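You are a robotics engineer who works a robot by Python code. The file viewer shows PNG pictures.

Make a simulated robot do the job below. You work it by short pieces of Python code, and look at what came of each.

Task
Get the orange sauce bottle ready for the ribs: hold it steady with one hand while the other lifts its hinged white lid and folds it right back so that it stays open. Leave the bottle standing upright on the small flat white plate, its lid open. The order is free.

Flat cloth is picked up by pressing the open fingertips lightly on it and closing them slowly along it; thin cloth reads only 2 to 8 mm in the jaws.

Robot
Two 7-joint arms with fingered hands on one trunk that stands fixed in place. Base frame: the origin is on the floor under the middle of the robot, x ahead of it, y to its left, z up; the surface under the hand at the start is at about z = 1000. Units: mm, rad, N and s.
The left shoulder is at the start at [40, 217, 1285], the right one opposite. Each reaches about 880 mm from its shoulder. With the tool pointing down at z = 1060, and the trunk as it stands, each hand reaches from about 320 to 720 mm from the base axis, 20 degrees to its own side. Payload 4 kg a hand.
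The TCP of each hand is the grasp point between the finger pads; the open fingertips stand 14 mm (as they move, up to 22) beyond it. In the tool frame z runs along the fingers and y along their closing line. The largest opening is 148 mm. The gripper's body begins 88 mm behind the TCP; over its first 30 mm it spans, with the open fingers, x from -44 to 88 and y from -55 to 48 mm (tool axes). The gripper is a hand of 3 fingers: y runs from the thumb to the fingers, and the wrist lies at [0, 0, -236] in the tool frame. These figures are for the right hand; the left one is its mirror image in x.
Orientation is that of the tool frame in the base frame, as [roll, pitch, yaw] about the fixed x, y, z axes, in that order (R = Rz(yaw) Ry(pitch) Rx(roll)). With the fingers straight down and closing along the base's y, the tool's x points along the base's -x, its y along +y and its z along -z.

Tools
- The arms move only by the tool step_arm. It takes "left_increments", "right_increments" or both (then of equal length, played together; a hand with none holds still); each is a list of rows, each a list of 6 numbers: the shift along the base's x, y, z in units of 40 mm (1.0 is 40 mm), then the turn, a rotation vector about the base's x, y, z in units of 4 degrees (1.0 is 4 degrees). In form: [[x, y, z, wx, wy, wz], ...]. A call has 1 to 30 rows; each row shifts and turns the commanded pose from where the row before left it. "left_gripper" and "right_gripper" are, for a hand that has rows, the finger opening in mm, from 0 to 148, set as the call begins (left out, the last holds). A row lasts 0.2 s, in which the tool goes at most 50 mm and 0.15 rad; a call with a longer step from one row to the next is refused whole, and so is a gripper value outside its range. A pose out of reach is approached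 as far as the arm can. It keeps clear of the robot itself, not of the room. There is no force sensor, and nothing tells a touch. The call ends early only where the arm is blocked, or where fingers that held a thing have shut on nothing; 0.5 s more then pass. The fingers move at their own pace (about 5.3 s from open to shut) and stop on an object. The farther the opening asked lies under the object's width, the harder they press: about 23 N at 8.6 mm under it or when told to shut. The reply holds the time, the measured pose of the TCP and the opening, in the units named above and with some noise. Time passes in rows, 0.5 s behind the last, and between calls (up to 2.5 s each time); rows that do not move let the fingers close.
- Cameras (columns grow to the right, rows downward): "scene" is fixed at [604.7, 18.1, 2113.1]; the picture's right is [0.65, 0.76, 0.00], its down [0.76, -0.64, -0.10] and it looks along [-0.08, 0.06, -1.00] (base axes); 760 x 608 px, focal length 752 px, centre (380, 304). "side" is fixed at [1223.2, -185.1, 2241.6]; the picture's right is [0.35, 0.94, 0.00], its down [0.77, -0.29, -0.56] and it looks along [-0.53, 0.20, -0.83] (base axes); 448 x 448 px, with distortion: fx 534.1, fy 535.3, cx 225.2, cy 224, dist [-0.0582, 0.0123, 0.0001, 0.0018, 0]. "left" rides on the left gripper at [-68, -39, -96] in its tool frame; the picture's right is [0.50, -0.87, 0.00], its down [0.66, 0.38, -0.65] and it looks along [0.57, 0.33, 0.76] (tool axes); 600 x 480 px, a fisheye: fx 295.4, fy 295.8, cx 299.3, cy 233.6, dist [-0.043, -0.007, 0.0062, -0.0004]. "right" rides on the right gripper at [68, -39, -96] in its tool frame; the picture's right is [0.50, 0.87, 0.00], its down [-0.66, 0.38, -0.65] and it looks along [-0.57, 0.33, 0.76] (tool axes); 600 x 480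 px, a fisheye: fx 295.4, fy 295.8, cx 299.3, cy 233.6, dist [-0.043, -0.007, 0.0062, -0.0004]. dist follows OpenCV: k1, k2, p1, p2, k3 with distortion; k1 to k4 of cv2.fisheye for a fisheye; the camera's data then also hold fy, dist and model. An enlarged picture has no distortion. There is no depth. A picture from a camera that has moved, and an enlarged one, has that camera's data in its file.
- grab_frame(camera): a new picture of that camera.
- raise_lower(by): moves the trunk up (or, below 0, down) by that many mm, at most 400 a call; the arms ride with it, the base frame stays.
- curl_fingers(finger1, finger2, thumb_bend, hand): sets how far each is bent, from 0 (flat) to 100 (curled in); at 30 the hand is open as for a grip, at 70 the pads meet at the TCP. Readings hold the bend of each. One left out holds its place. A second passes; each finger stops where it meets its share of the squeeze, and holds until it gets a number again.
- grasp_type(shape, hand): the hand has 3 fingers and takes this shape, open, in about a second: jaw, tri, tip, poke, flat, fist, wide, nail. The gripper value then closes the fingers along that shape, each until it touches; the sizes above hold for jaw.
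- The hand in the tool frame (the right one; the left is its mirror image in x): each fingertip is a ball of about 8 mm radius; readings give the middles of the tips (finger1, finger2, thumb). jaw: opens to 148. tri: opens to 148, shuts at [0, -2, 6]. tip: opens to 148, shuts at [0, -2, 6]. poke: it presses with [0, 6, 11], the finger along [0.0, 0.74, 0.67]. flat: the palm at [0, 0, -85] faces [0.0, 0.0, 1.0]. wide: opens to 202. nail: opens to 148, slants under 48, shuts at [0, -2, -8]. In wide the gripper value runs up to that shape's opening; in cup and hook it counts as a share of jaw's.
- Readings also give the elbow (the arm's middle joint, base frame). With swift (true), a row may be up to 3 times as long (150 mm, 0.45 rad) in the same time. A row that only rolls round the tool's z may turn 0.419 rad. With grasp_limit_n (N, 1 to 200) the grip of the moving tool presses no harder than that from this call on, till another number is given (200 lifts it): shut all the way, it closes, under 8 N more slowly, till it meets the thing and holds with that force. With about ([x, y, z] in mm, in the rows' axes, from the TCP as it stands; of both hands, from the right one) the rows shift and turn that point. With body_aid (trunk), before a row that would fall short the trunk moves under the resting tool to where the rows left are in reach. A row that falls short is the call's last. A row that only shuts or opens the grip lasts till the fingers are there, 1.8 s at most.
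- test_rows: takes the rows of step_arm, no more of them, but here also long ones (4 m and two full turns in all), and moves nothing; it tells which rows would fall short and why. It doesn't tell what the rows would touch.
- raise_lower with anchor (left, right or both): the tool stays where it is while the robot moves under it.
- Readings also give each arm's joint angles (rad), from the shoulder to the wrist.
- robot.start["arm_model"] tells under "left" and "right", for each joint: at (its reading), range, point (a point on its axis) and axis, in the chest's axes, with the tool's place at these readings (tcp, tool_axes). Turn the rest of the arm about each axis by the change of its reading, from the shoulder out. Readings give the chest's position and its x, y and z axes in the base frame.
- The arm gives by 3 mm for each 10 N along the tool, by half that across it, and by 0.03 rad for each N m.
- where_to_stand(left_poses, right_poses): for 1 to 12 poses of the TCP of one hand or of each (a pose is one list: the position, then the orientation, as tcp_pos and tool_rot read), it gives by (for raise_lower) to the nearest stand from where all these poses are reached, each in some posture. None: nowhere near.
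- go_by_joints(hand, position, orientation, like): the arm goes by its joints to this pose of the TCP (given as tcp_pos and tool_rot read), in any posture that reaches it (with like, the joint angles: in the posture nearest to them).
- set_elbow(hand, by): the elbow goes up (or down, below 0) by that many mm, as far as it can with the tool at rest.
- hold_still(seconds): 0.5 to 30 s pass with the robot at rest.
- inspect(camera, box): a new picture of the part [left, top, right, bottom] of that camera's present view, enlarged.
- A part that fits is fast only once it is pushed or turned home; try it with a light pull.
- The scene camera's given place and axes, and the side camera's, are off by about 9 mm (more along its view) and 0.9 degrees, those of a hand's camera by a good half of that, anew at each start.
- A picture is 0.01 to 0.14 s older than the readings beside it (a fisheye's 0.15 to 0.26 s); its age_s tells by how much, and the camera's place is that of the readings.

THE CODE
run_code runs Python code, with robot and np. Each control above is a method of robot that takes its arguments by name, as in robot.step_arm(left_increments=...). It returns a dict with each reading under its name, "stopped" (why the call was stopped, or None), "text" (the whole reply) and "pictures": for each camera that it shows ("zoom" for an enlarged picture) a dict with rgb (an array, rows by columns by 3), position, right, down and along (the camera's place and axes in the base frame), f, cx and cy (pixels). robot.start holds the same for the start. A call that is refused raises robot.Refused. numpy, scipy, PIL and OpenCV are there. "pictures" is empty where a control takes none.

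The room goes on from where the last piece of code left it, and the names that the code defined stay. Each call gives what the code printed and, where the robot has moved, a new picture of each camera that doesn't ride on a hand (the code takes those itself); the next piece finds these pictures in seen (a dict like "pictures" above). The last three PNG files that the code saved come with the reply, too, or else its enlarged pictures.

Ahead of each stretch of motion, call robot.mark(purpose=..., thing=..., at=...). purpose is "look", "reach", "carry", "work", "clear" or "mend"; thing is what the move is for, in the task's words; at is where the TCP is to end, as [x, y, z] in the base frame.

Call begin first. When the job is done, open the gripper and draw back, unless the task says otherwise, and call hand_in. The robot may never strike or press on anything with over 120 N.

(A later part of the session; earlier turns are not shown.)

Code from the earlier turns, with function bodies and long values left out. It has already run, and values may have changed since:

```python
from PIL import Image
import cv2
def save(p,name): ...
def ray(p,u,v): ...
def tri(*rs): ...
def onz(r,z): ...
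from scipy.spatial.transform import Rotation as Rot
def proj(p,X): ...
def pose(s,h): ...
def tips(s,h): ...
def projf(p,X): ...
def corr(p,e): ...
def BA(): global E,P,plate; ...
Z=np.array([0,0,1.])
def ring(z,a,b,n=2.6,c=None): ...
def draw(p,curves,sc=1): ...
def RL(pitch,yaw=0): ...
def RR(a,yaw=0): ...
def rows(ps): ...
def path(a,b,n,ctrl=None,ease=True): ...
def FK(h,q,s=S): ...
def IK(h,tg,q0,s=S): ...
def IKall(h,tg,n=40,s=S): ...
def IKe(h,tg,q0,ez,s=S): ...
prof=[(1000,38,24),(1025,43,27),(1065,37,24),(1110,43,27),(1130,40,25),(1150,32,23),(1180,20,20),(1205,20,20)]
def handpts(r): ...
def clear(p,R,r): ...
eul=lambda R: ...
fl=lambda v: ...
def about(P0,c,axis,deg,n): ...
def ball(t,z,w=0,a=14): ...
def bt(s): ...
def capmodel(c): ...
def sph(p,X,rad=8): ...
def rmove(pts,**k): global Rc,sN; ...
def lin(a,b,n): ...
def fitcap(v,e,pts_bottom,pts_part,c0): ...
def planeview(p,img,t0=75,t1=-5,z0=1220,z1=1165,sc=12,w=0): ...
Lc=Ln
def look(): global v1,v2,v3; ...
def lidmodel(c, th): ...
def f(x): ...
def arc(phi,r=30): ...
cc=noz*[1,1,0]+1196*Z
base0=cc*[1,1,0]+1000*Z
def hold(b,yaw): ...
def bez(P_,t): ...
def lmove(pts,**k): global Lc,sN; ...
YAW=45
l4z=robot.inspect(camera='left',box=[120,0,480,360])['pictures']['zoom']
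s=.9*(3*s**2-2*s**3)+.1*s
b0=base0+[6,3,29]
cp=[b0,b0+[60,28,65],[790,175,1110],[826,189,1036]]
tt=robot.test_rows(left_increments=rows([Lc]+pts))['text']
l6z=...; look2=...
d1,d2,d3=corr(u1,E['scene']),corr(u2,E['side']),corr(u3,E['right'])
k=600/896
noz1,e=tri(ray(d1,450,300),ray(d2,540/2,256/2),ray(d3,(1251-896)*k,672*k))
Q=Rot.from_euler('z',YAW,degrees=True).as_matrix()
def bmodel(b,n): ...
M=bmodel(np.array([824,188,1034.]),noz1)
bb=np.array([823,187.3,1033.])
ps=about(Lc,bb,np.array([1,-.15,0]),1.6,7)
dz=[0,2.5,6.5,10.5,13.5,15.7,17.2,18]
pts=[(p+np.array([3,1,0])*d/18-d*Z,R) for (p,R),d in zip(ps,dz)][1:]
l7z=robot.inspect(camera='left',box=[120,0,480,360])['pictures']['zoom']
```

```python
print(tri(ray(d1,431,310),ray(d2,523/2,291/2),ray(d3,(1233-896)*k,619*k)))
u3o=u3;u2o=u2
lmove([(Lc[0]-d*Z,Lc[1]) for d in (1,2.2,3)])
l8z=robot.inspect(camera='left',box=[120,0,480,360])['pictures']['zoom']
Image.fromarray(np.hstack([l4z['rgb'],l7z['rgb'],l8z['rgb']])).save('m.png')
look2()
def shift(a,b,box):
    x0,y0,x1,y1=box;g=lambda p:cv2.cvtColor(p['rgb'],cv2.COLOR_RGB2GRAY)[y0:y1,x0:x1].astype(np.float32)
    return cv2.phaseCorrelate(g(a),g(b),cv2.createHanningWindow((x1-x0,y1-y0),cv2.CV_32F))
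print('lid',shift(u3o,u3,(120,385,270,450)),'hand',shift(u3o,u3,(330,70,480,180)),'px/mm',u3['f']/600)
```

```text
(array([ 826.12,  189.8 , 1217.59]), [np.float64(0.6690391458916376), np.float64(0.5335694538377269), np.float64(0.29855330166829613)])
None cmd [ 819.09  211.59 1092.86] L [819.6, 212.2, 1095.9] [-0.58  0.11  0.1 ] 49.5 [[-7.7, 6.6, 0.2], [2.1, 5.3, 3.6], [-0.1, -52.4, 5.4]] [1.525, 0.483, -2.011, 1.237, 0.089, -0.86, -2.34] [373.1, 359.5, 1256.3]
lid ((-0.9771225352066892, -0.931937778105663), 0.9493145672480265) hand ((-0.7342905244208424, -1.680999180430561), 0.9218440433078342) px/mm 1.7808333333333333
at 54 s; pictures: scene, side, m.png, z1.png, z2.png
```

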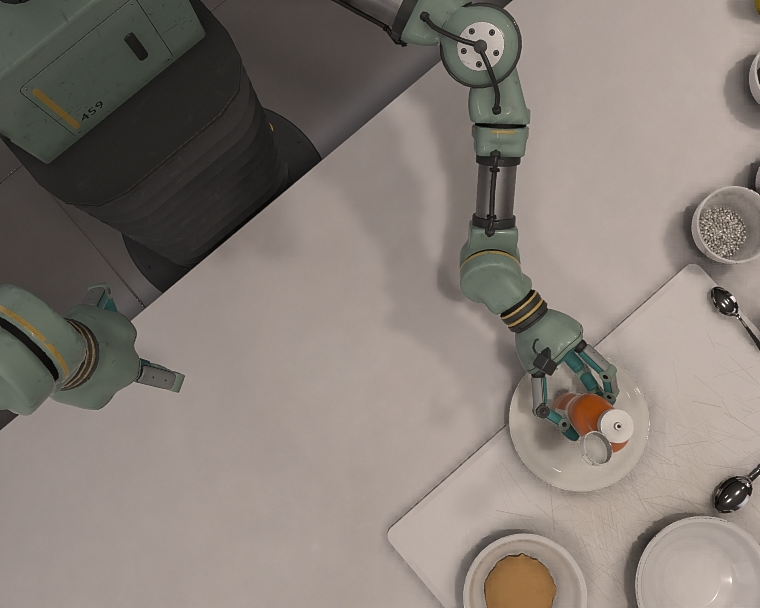

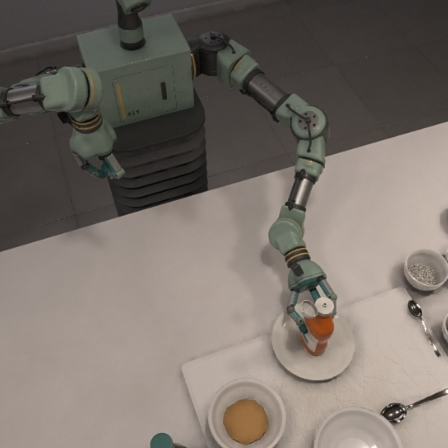

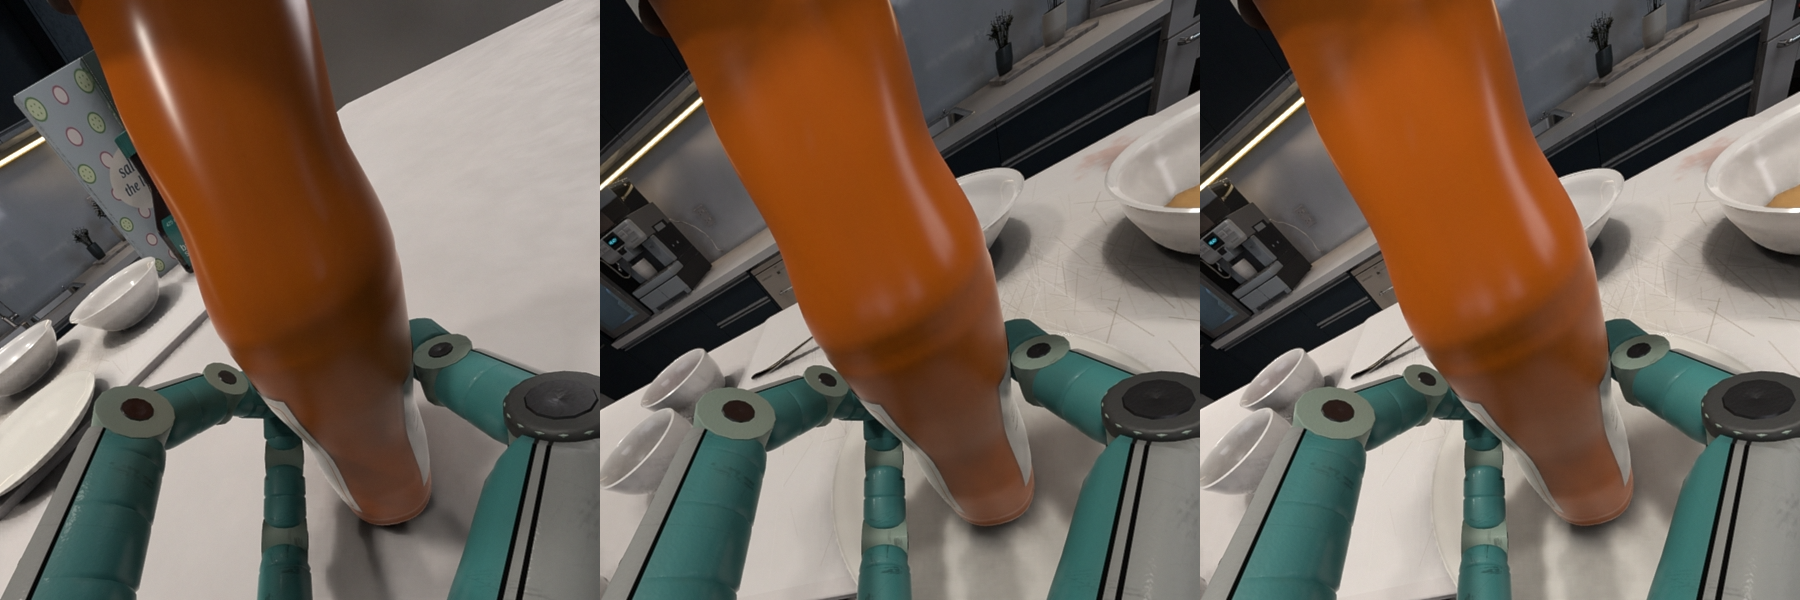

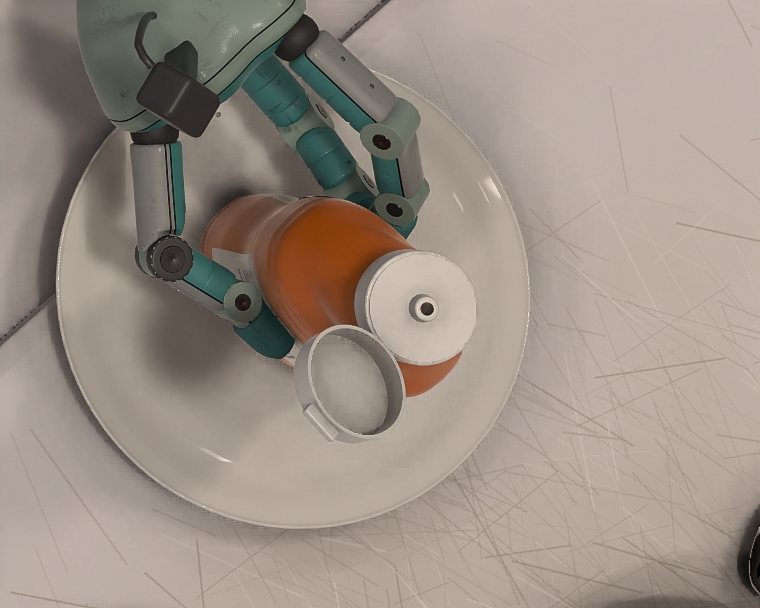

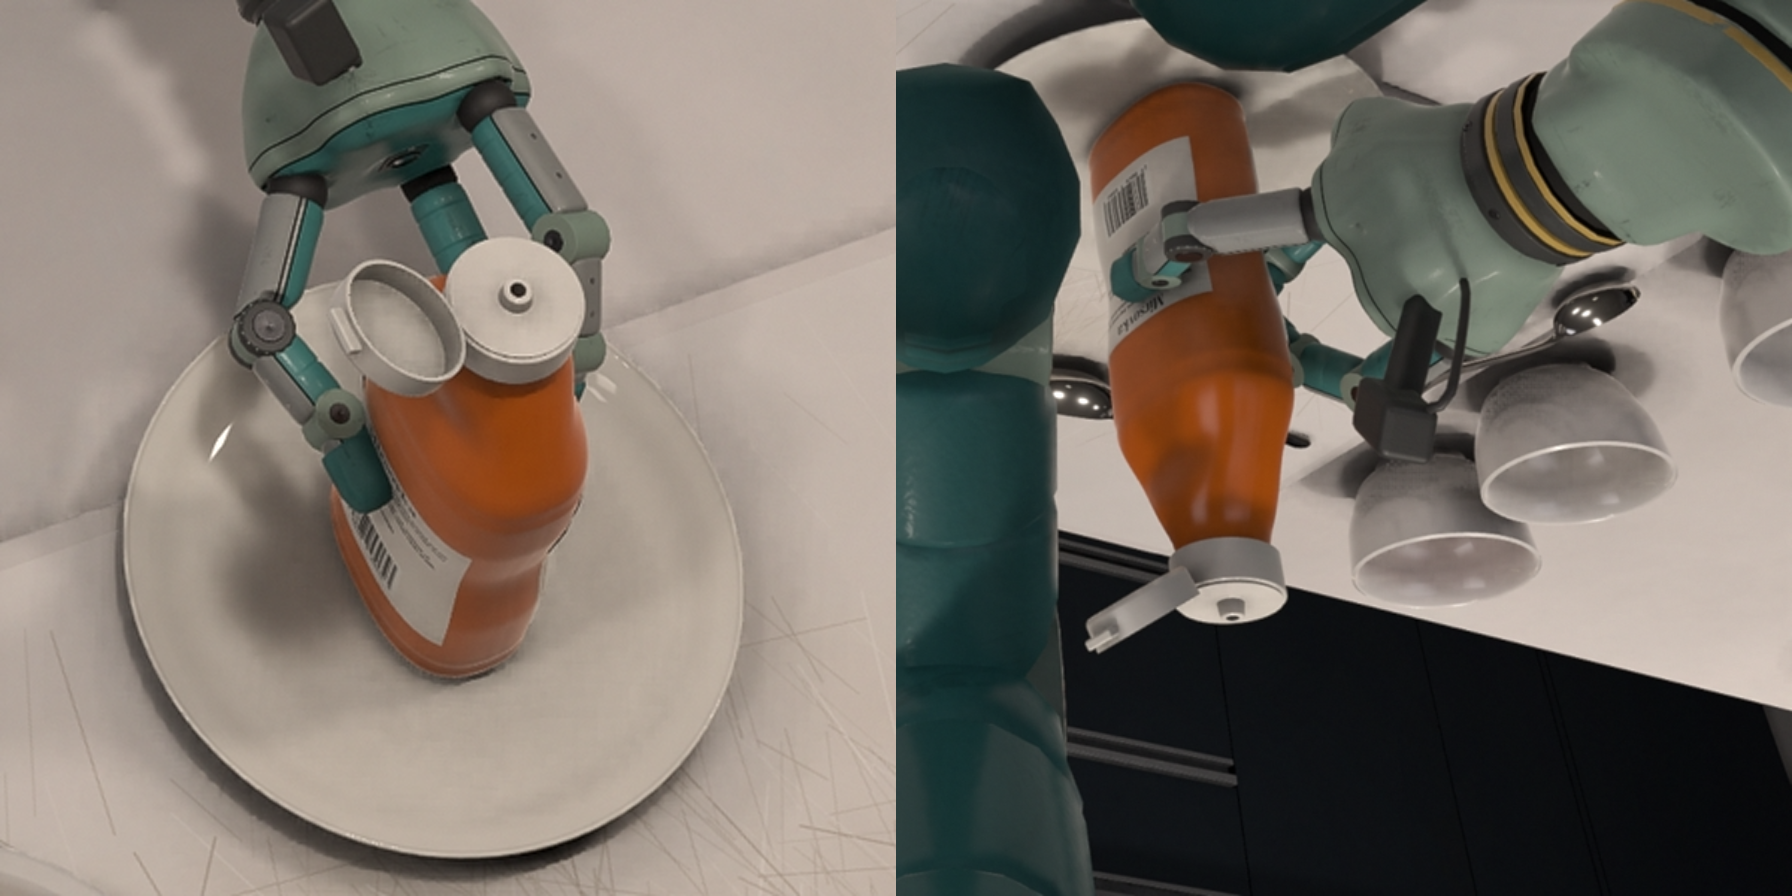

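```python
endL=(np.array([655,222,1175.]),Lc[1])
robot.mark(purpose='clear',thing='orange sauce bottle',at=fl(endL[0]))
sN=robot.curl_fingers(finger1=48,finger2=48,thumb_bend=35,hand='left')
print(sN['text'])
look2()
l9=robot.grab_frame(camera='left')['pictures']['left'];save(l9,'l.png')
```

```text
t: 55.0
left_tcp_pos: [821.1, 211.3, 1092.9]
left_tool_rot: [-2.728, 1.379, -2.73]
left_opening: 92.4
left_shape: fingers
left_bend: [49.0, 56.0, 37.0]
left_fingertips: [[-41.2, 23.7, 5.7], [29.5, 16.4, 6.3], [0.9, -76.0, 5.2]]
left_joint angles: [1.525, 0.478, -2.016, 1.234, 0.094, -0.862, -2.347]
left_elbow: [374.2, 359.7, 1255.7]
right_tcp_pos: [417.3, -173.2, 1341.4]
right_tool_rot: [3.138, 0.001, 3.139]
right_opening: 0.0
right_shape: poke
right_bend: [78.0, 78.0, 89.0]
right_fingertips: [[17.2, 8.8, -31.7], [-17.0, 8.8, -32.0], [0.0, -1.3, 5.9]]
right_joint angles: [2.279, 0.618, -1.627, 1.696, -1.799, 2.321, 1.868]
right_elbow: [278.2, -403.7, 1490.8]
trunk travel left (down, up): [-454.0, 52.0]
chest position: [7.1, 0.3, 1285.1]
chest axes: [[1.0, 0.0, -0.005], [0.0, 1.0, 0.0], [0.005, 0.0, 1.0]]
at 55 s; pictures: scene, side, z1.png, z2.png, l.png
```

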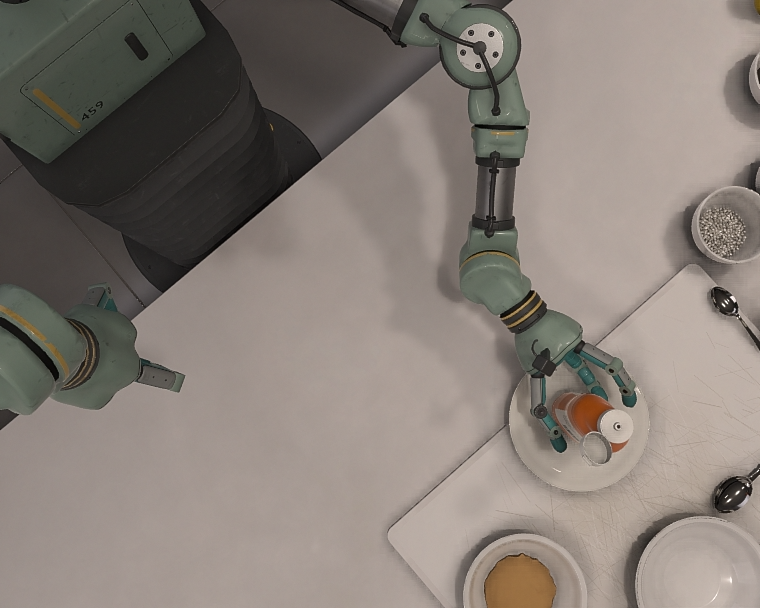

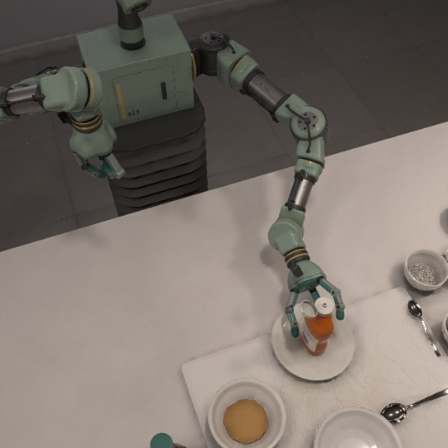

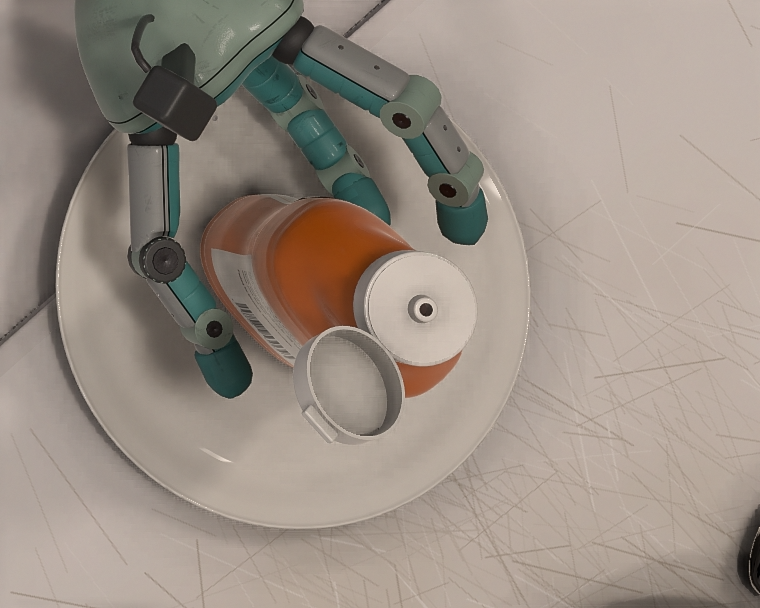

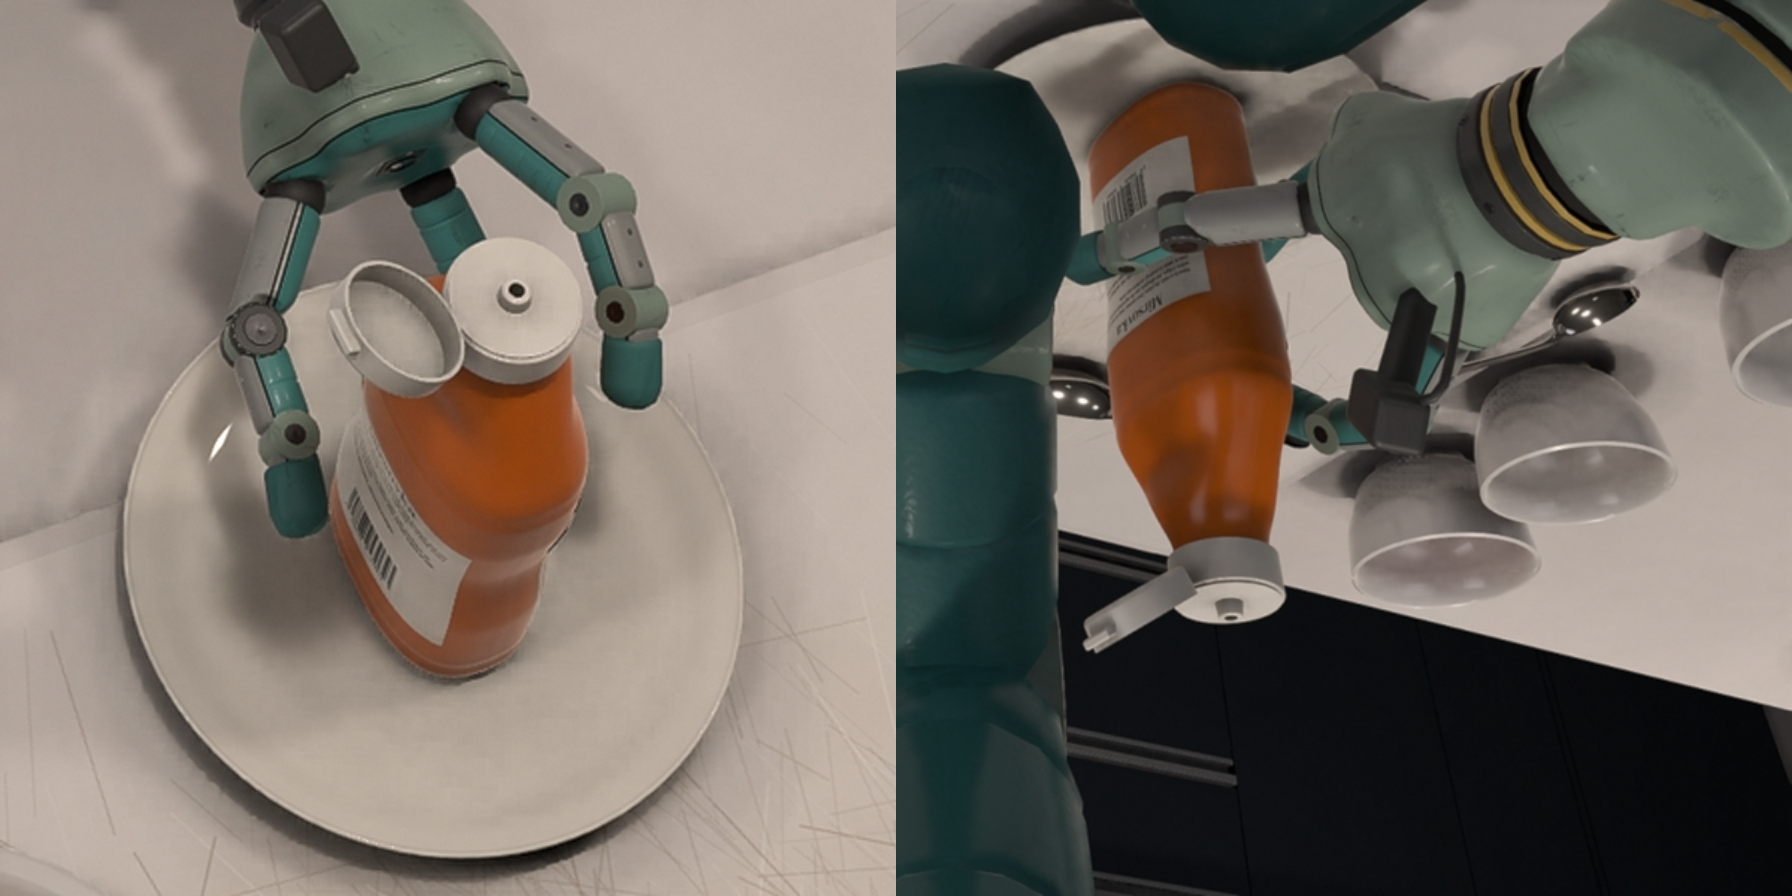

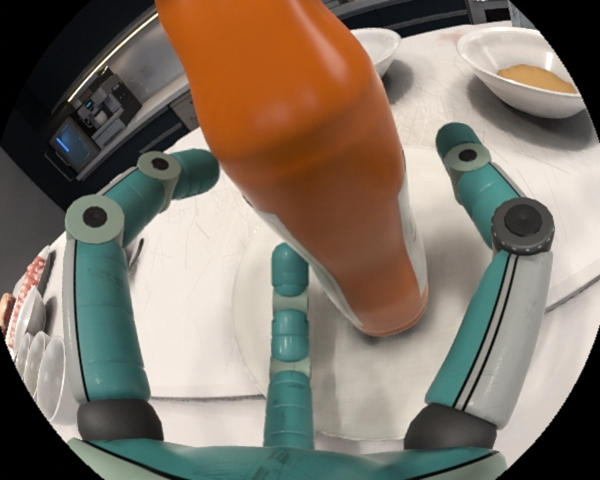

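```python
pts=path(Lc,endL,12,ctrl=[745,221,1112])[1:]
tt=robot.test_rows(left_increments=rows([Lc]+pts))['text'];print(tt)
if tt.startswith('every'):
    lmove(pts)
    sN=robot.grasp_type(shape='jaw',hand='right')
    print(sN['right_opening'],sN['left_opening'])
    look2()
    d1,d2,d3=corr(u1,E['scene']),corr(u2,E['side']),corr(u3,E['right'])
    M=bmodel(np.array([825.5,188.3,1016.]),np.array([825.5,188.3,1217.]))
    Image.fromarray(np.hstack([draw(d2,M,2),draw(d3,M,896/600)])).save('m.png')
```

```text
every row is in reach
left fingertips at the last pose, as now bent (base frame): [[669.0, 249.0, 1212.0], [657.0, 237.0, 1144.0], [662.0, 146.0, 1180.0]]
None cmd [ 655.  222. 1175.] L [656.3, 220.8, 1175.5] [-0.05  0.36  0.16] 93.4 [[-42.0, 24.4, 5.4], [41.7, 23.7, 5.8], [0.9, -76.0, 5.2]] [1.705, 0.822, -1.983, 2.084, 0.403, -1.431, -2.375] [310.0, 466.1, 1310.7]
144.7 93.4
at 59 s; pictures: scene, side, z1.png, z2.png, m.png
```

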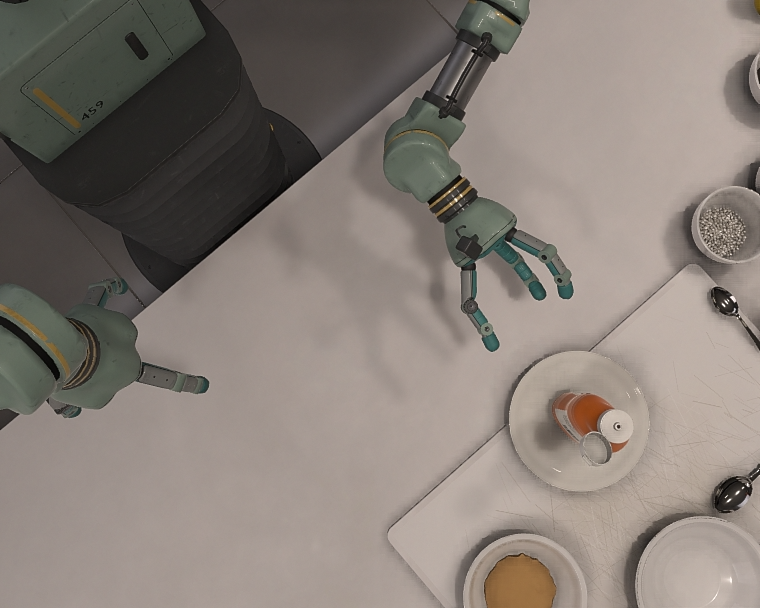

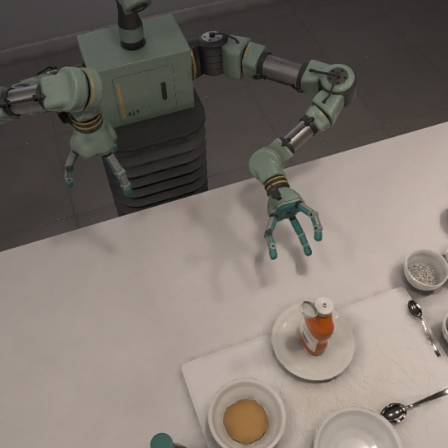

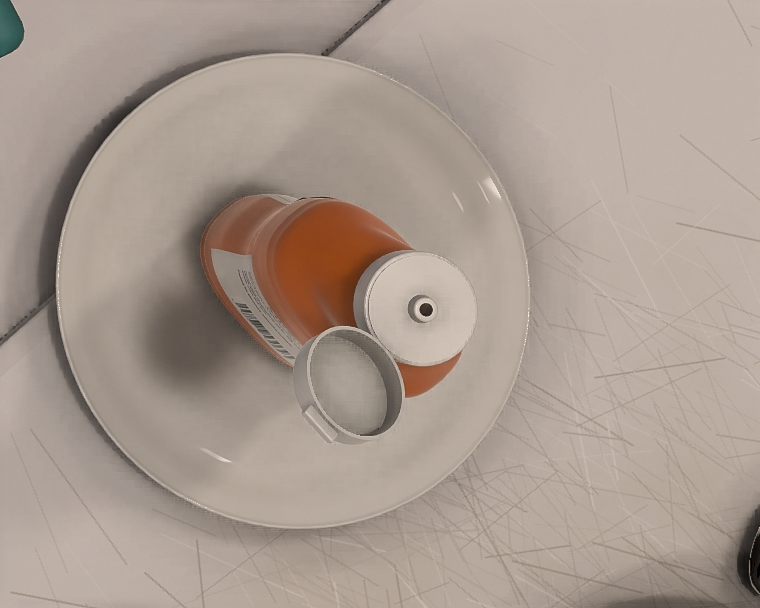

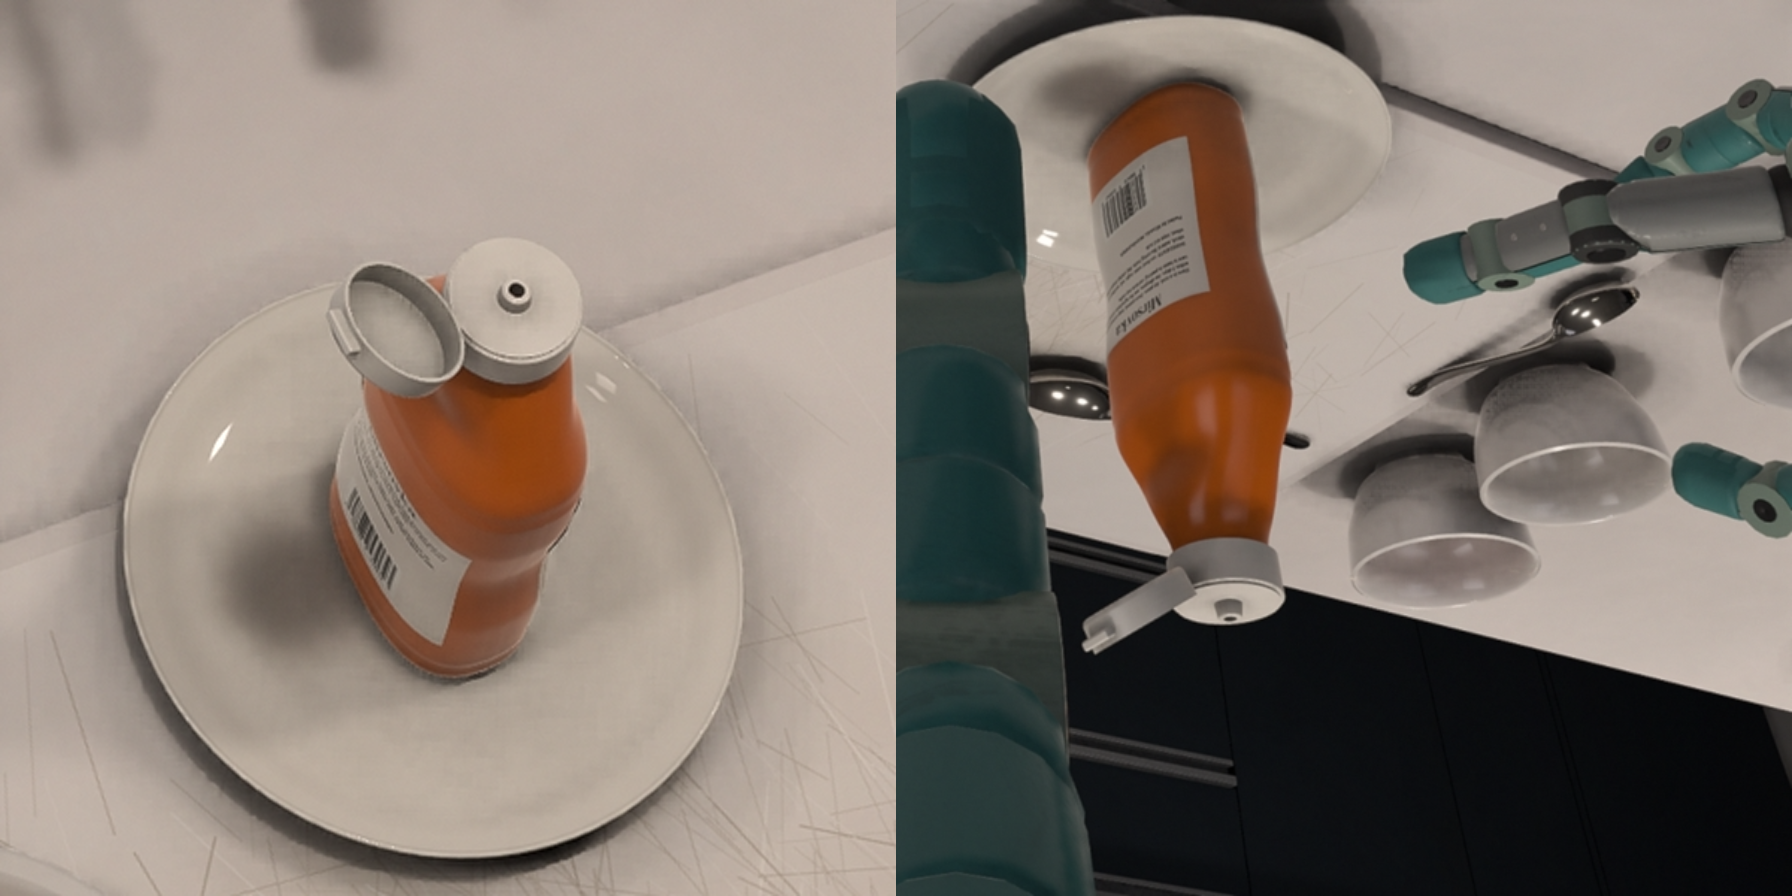

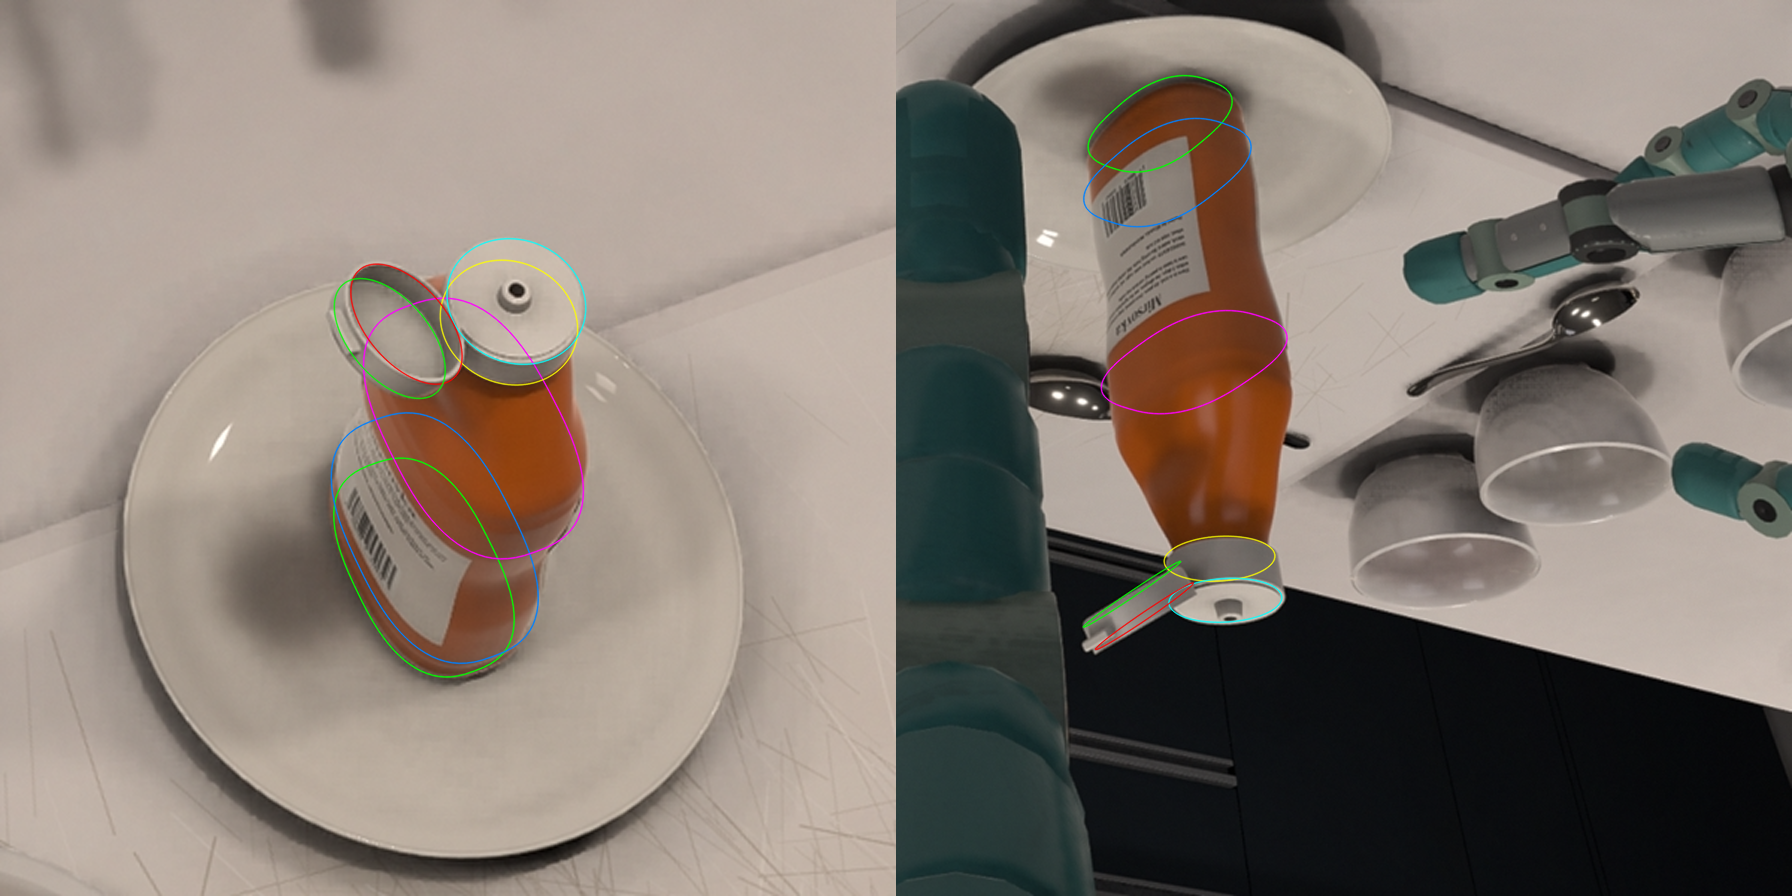

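Request:
hand_in()

```text
Handed in.
```

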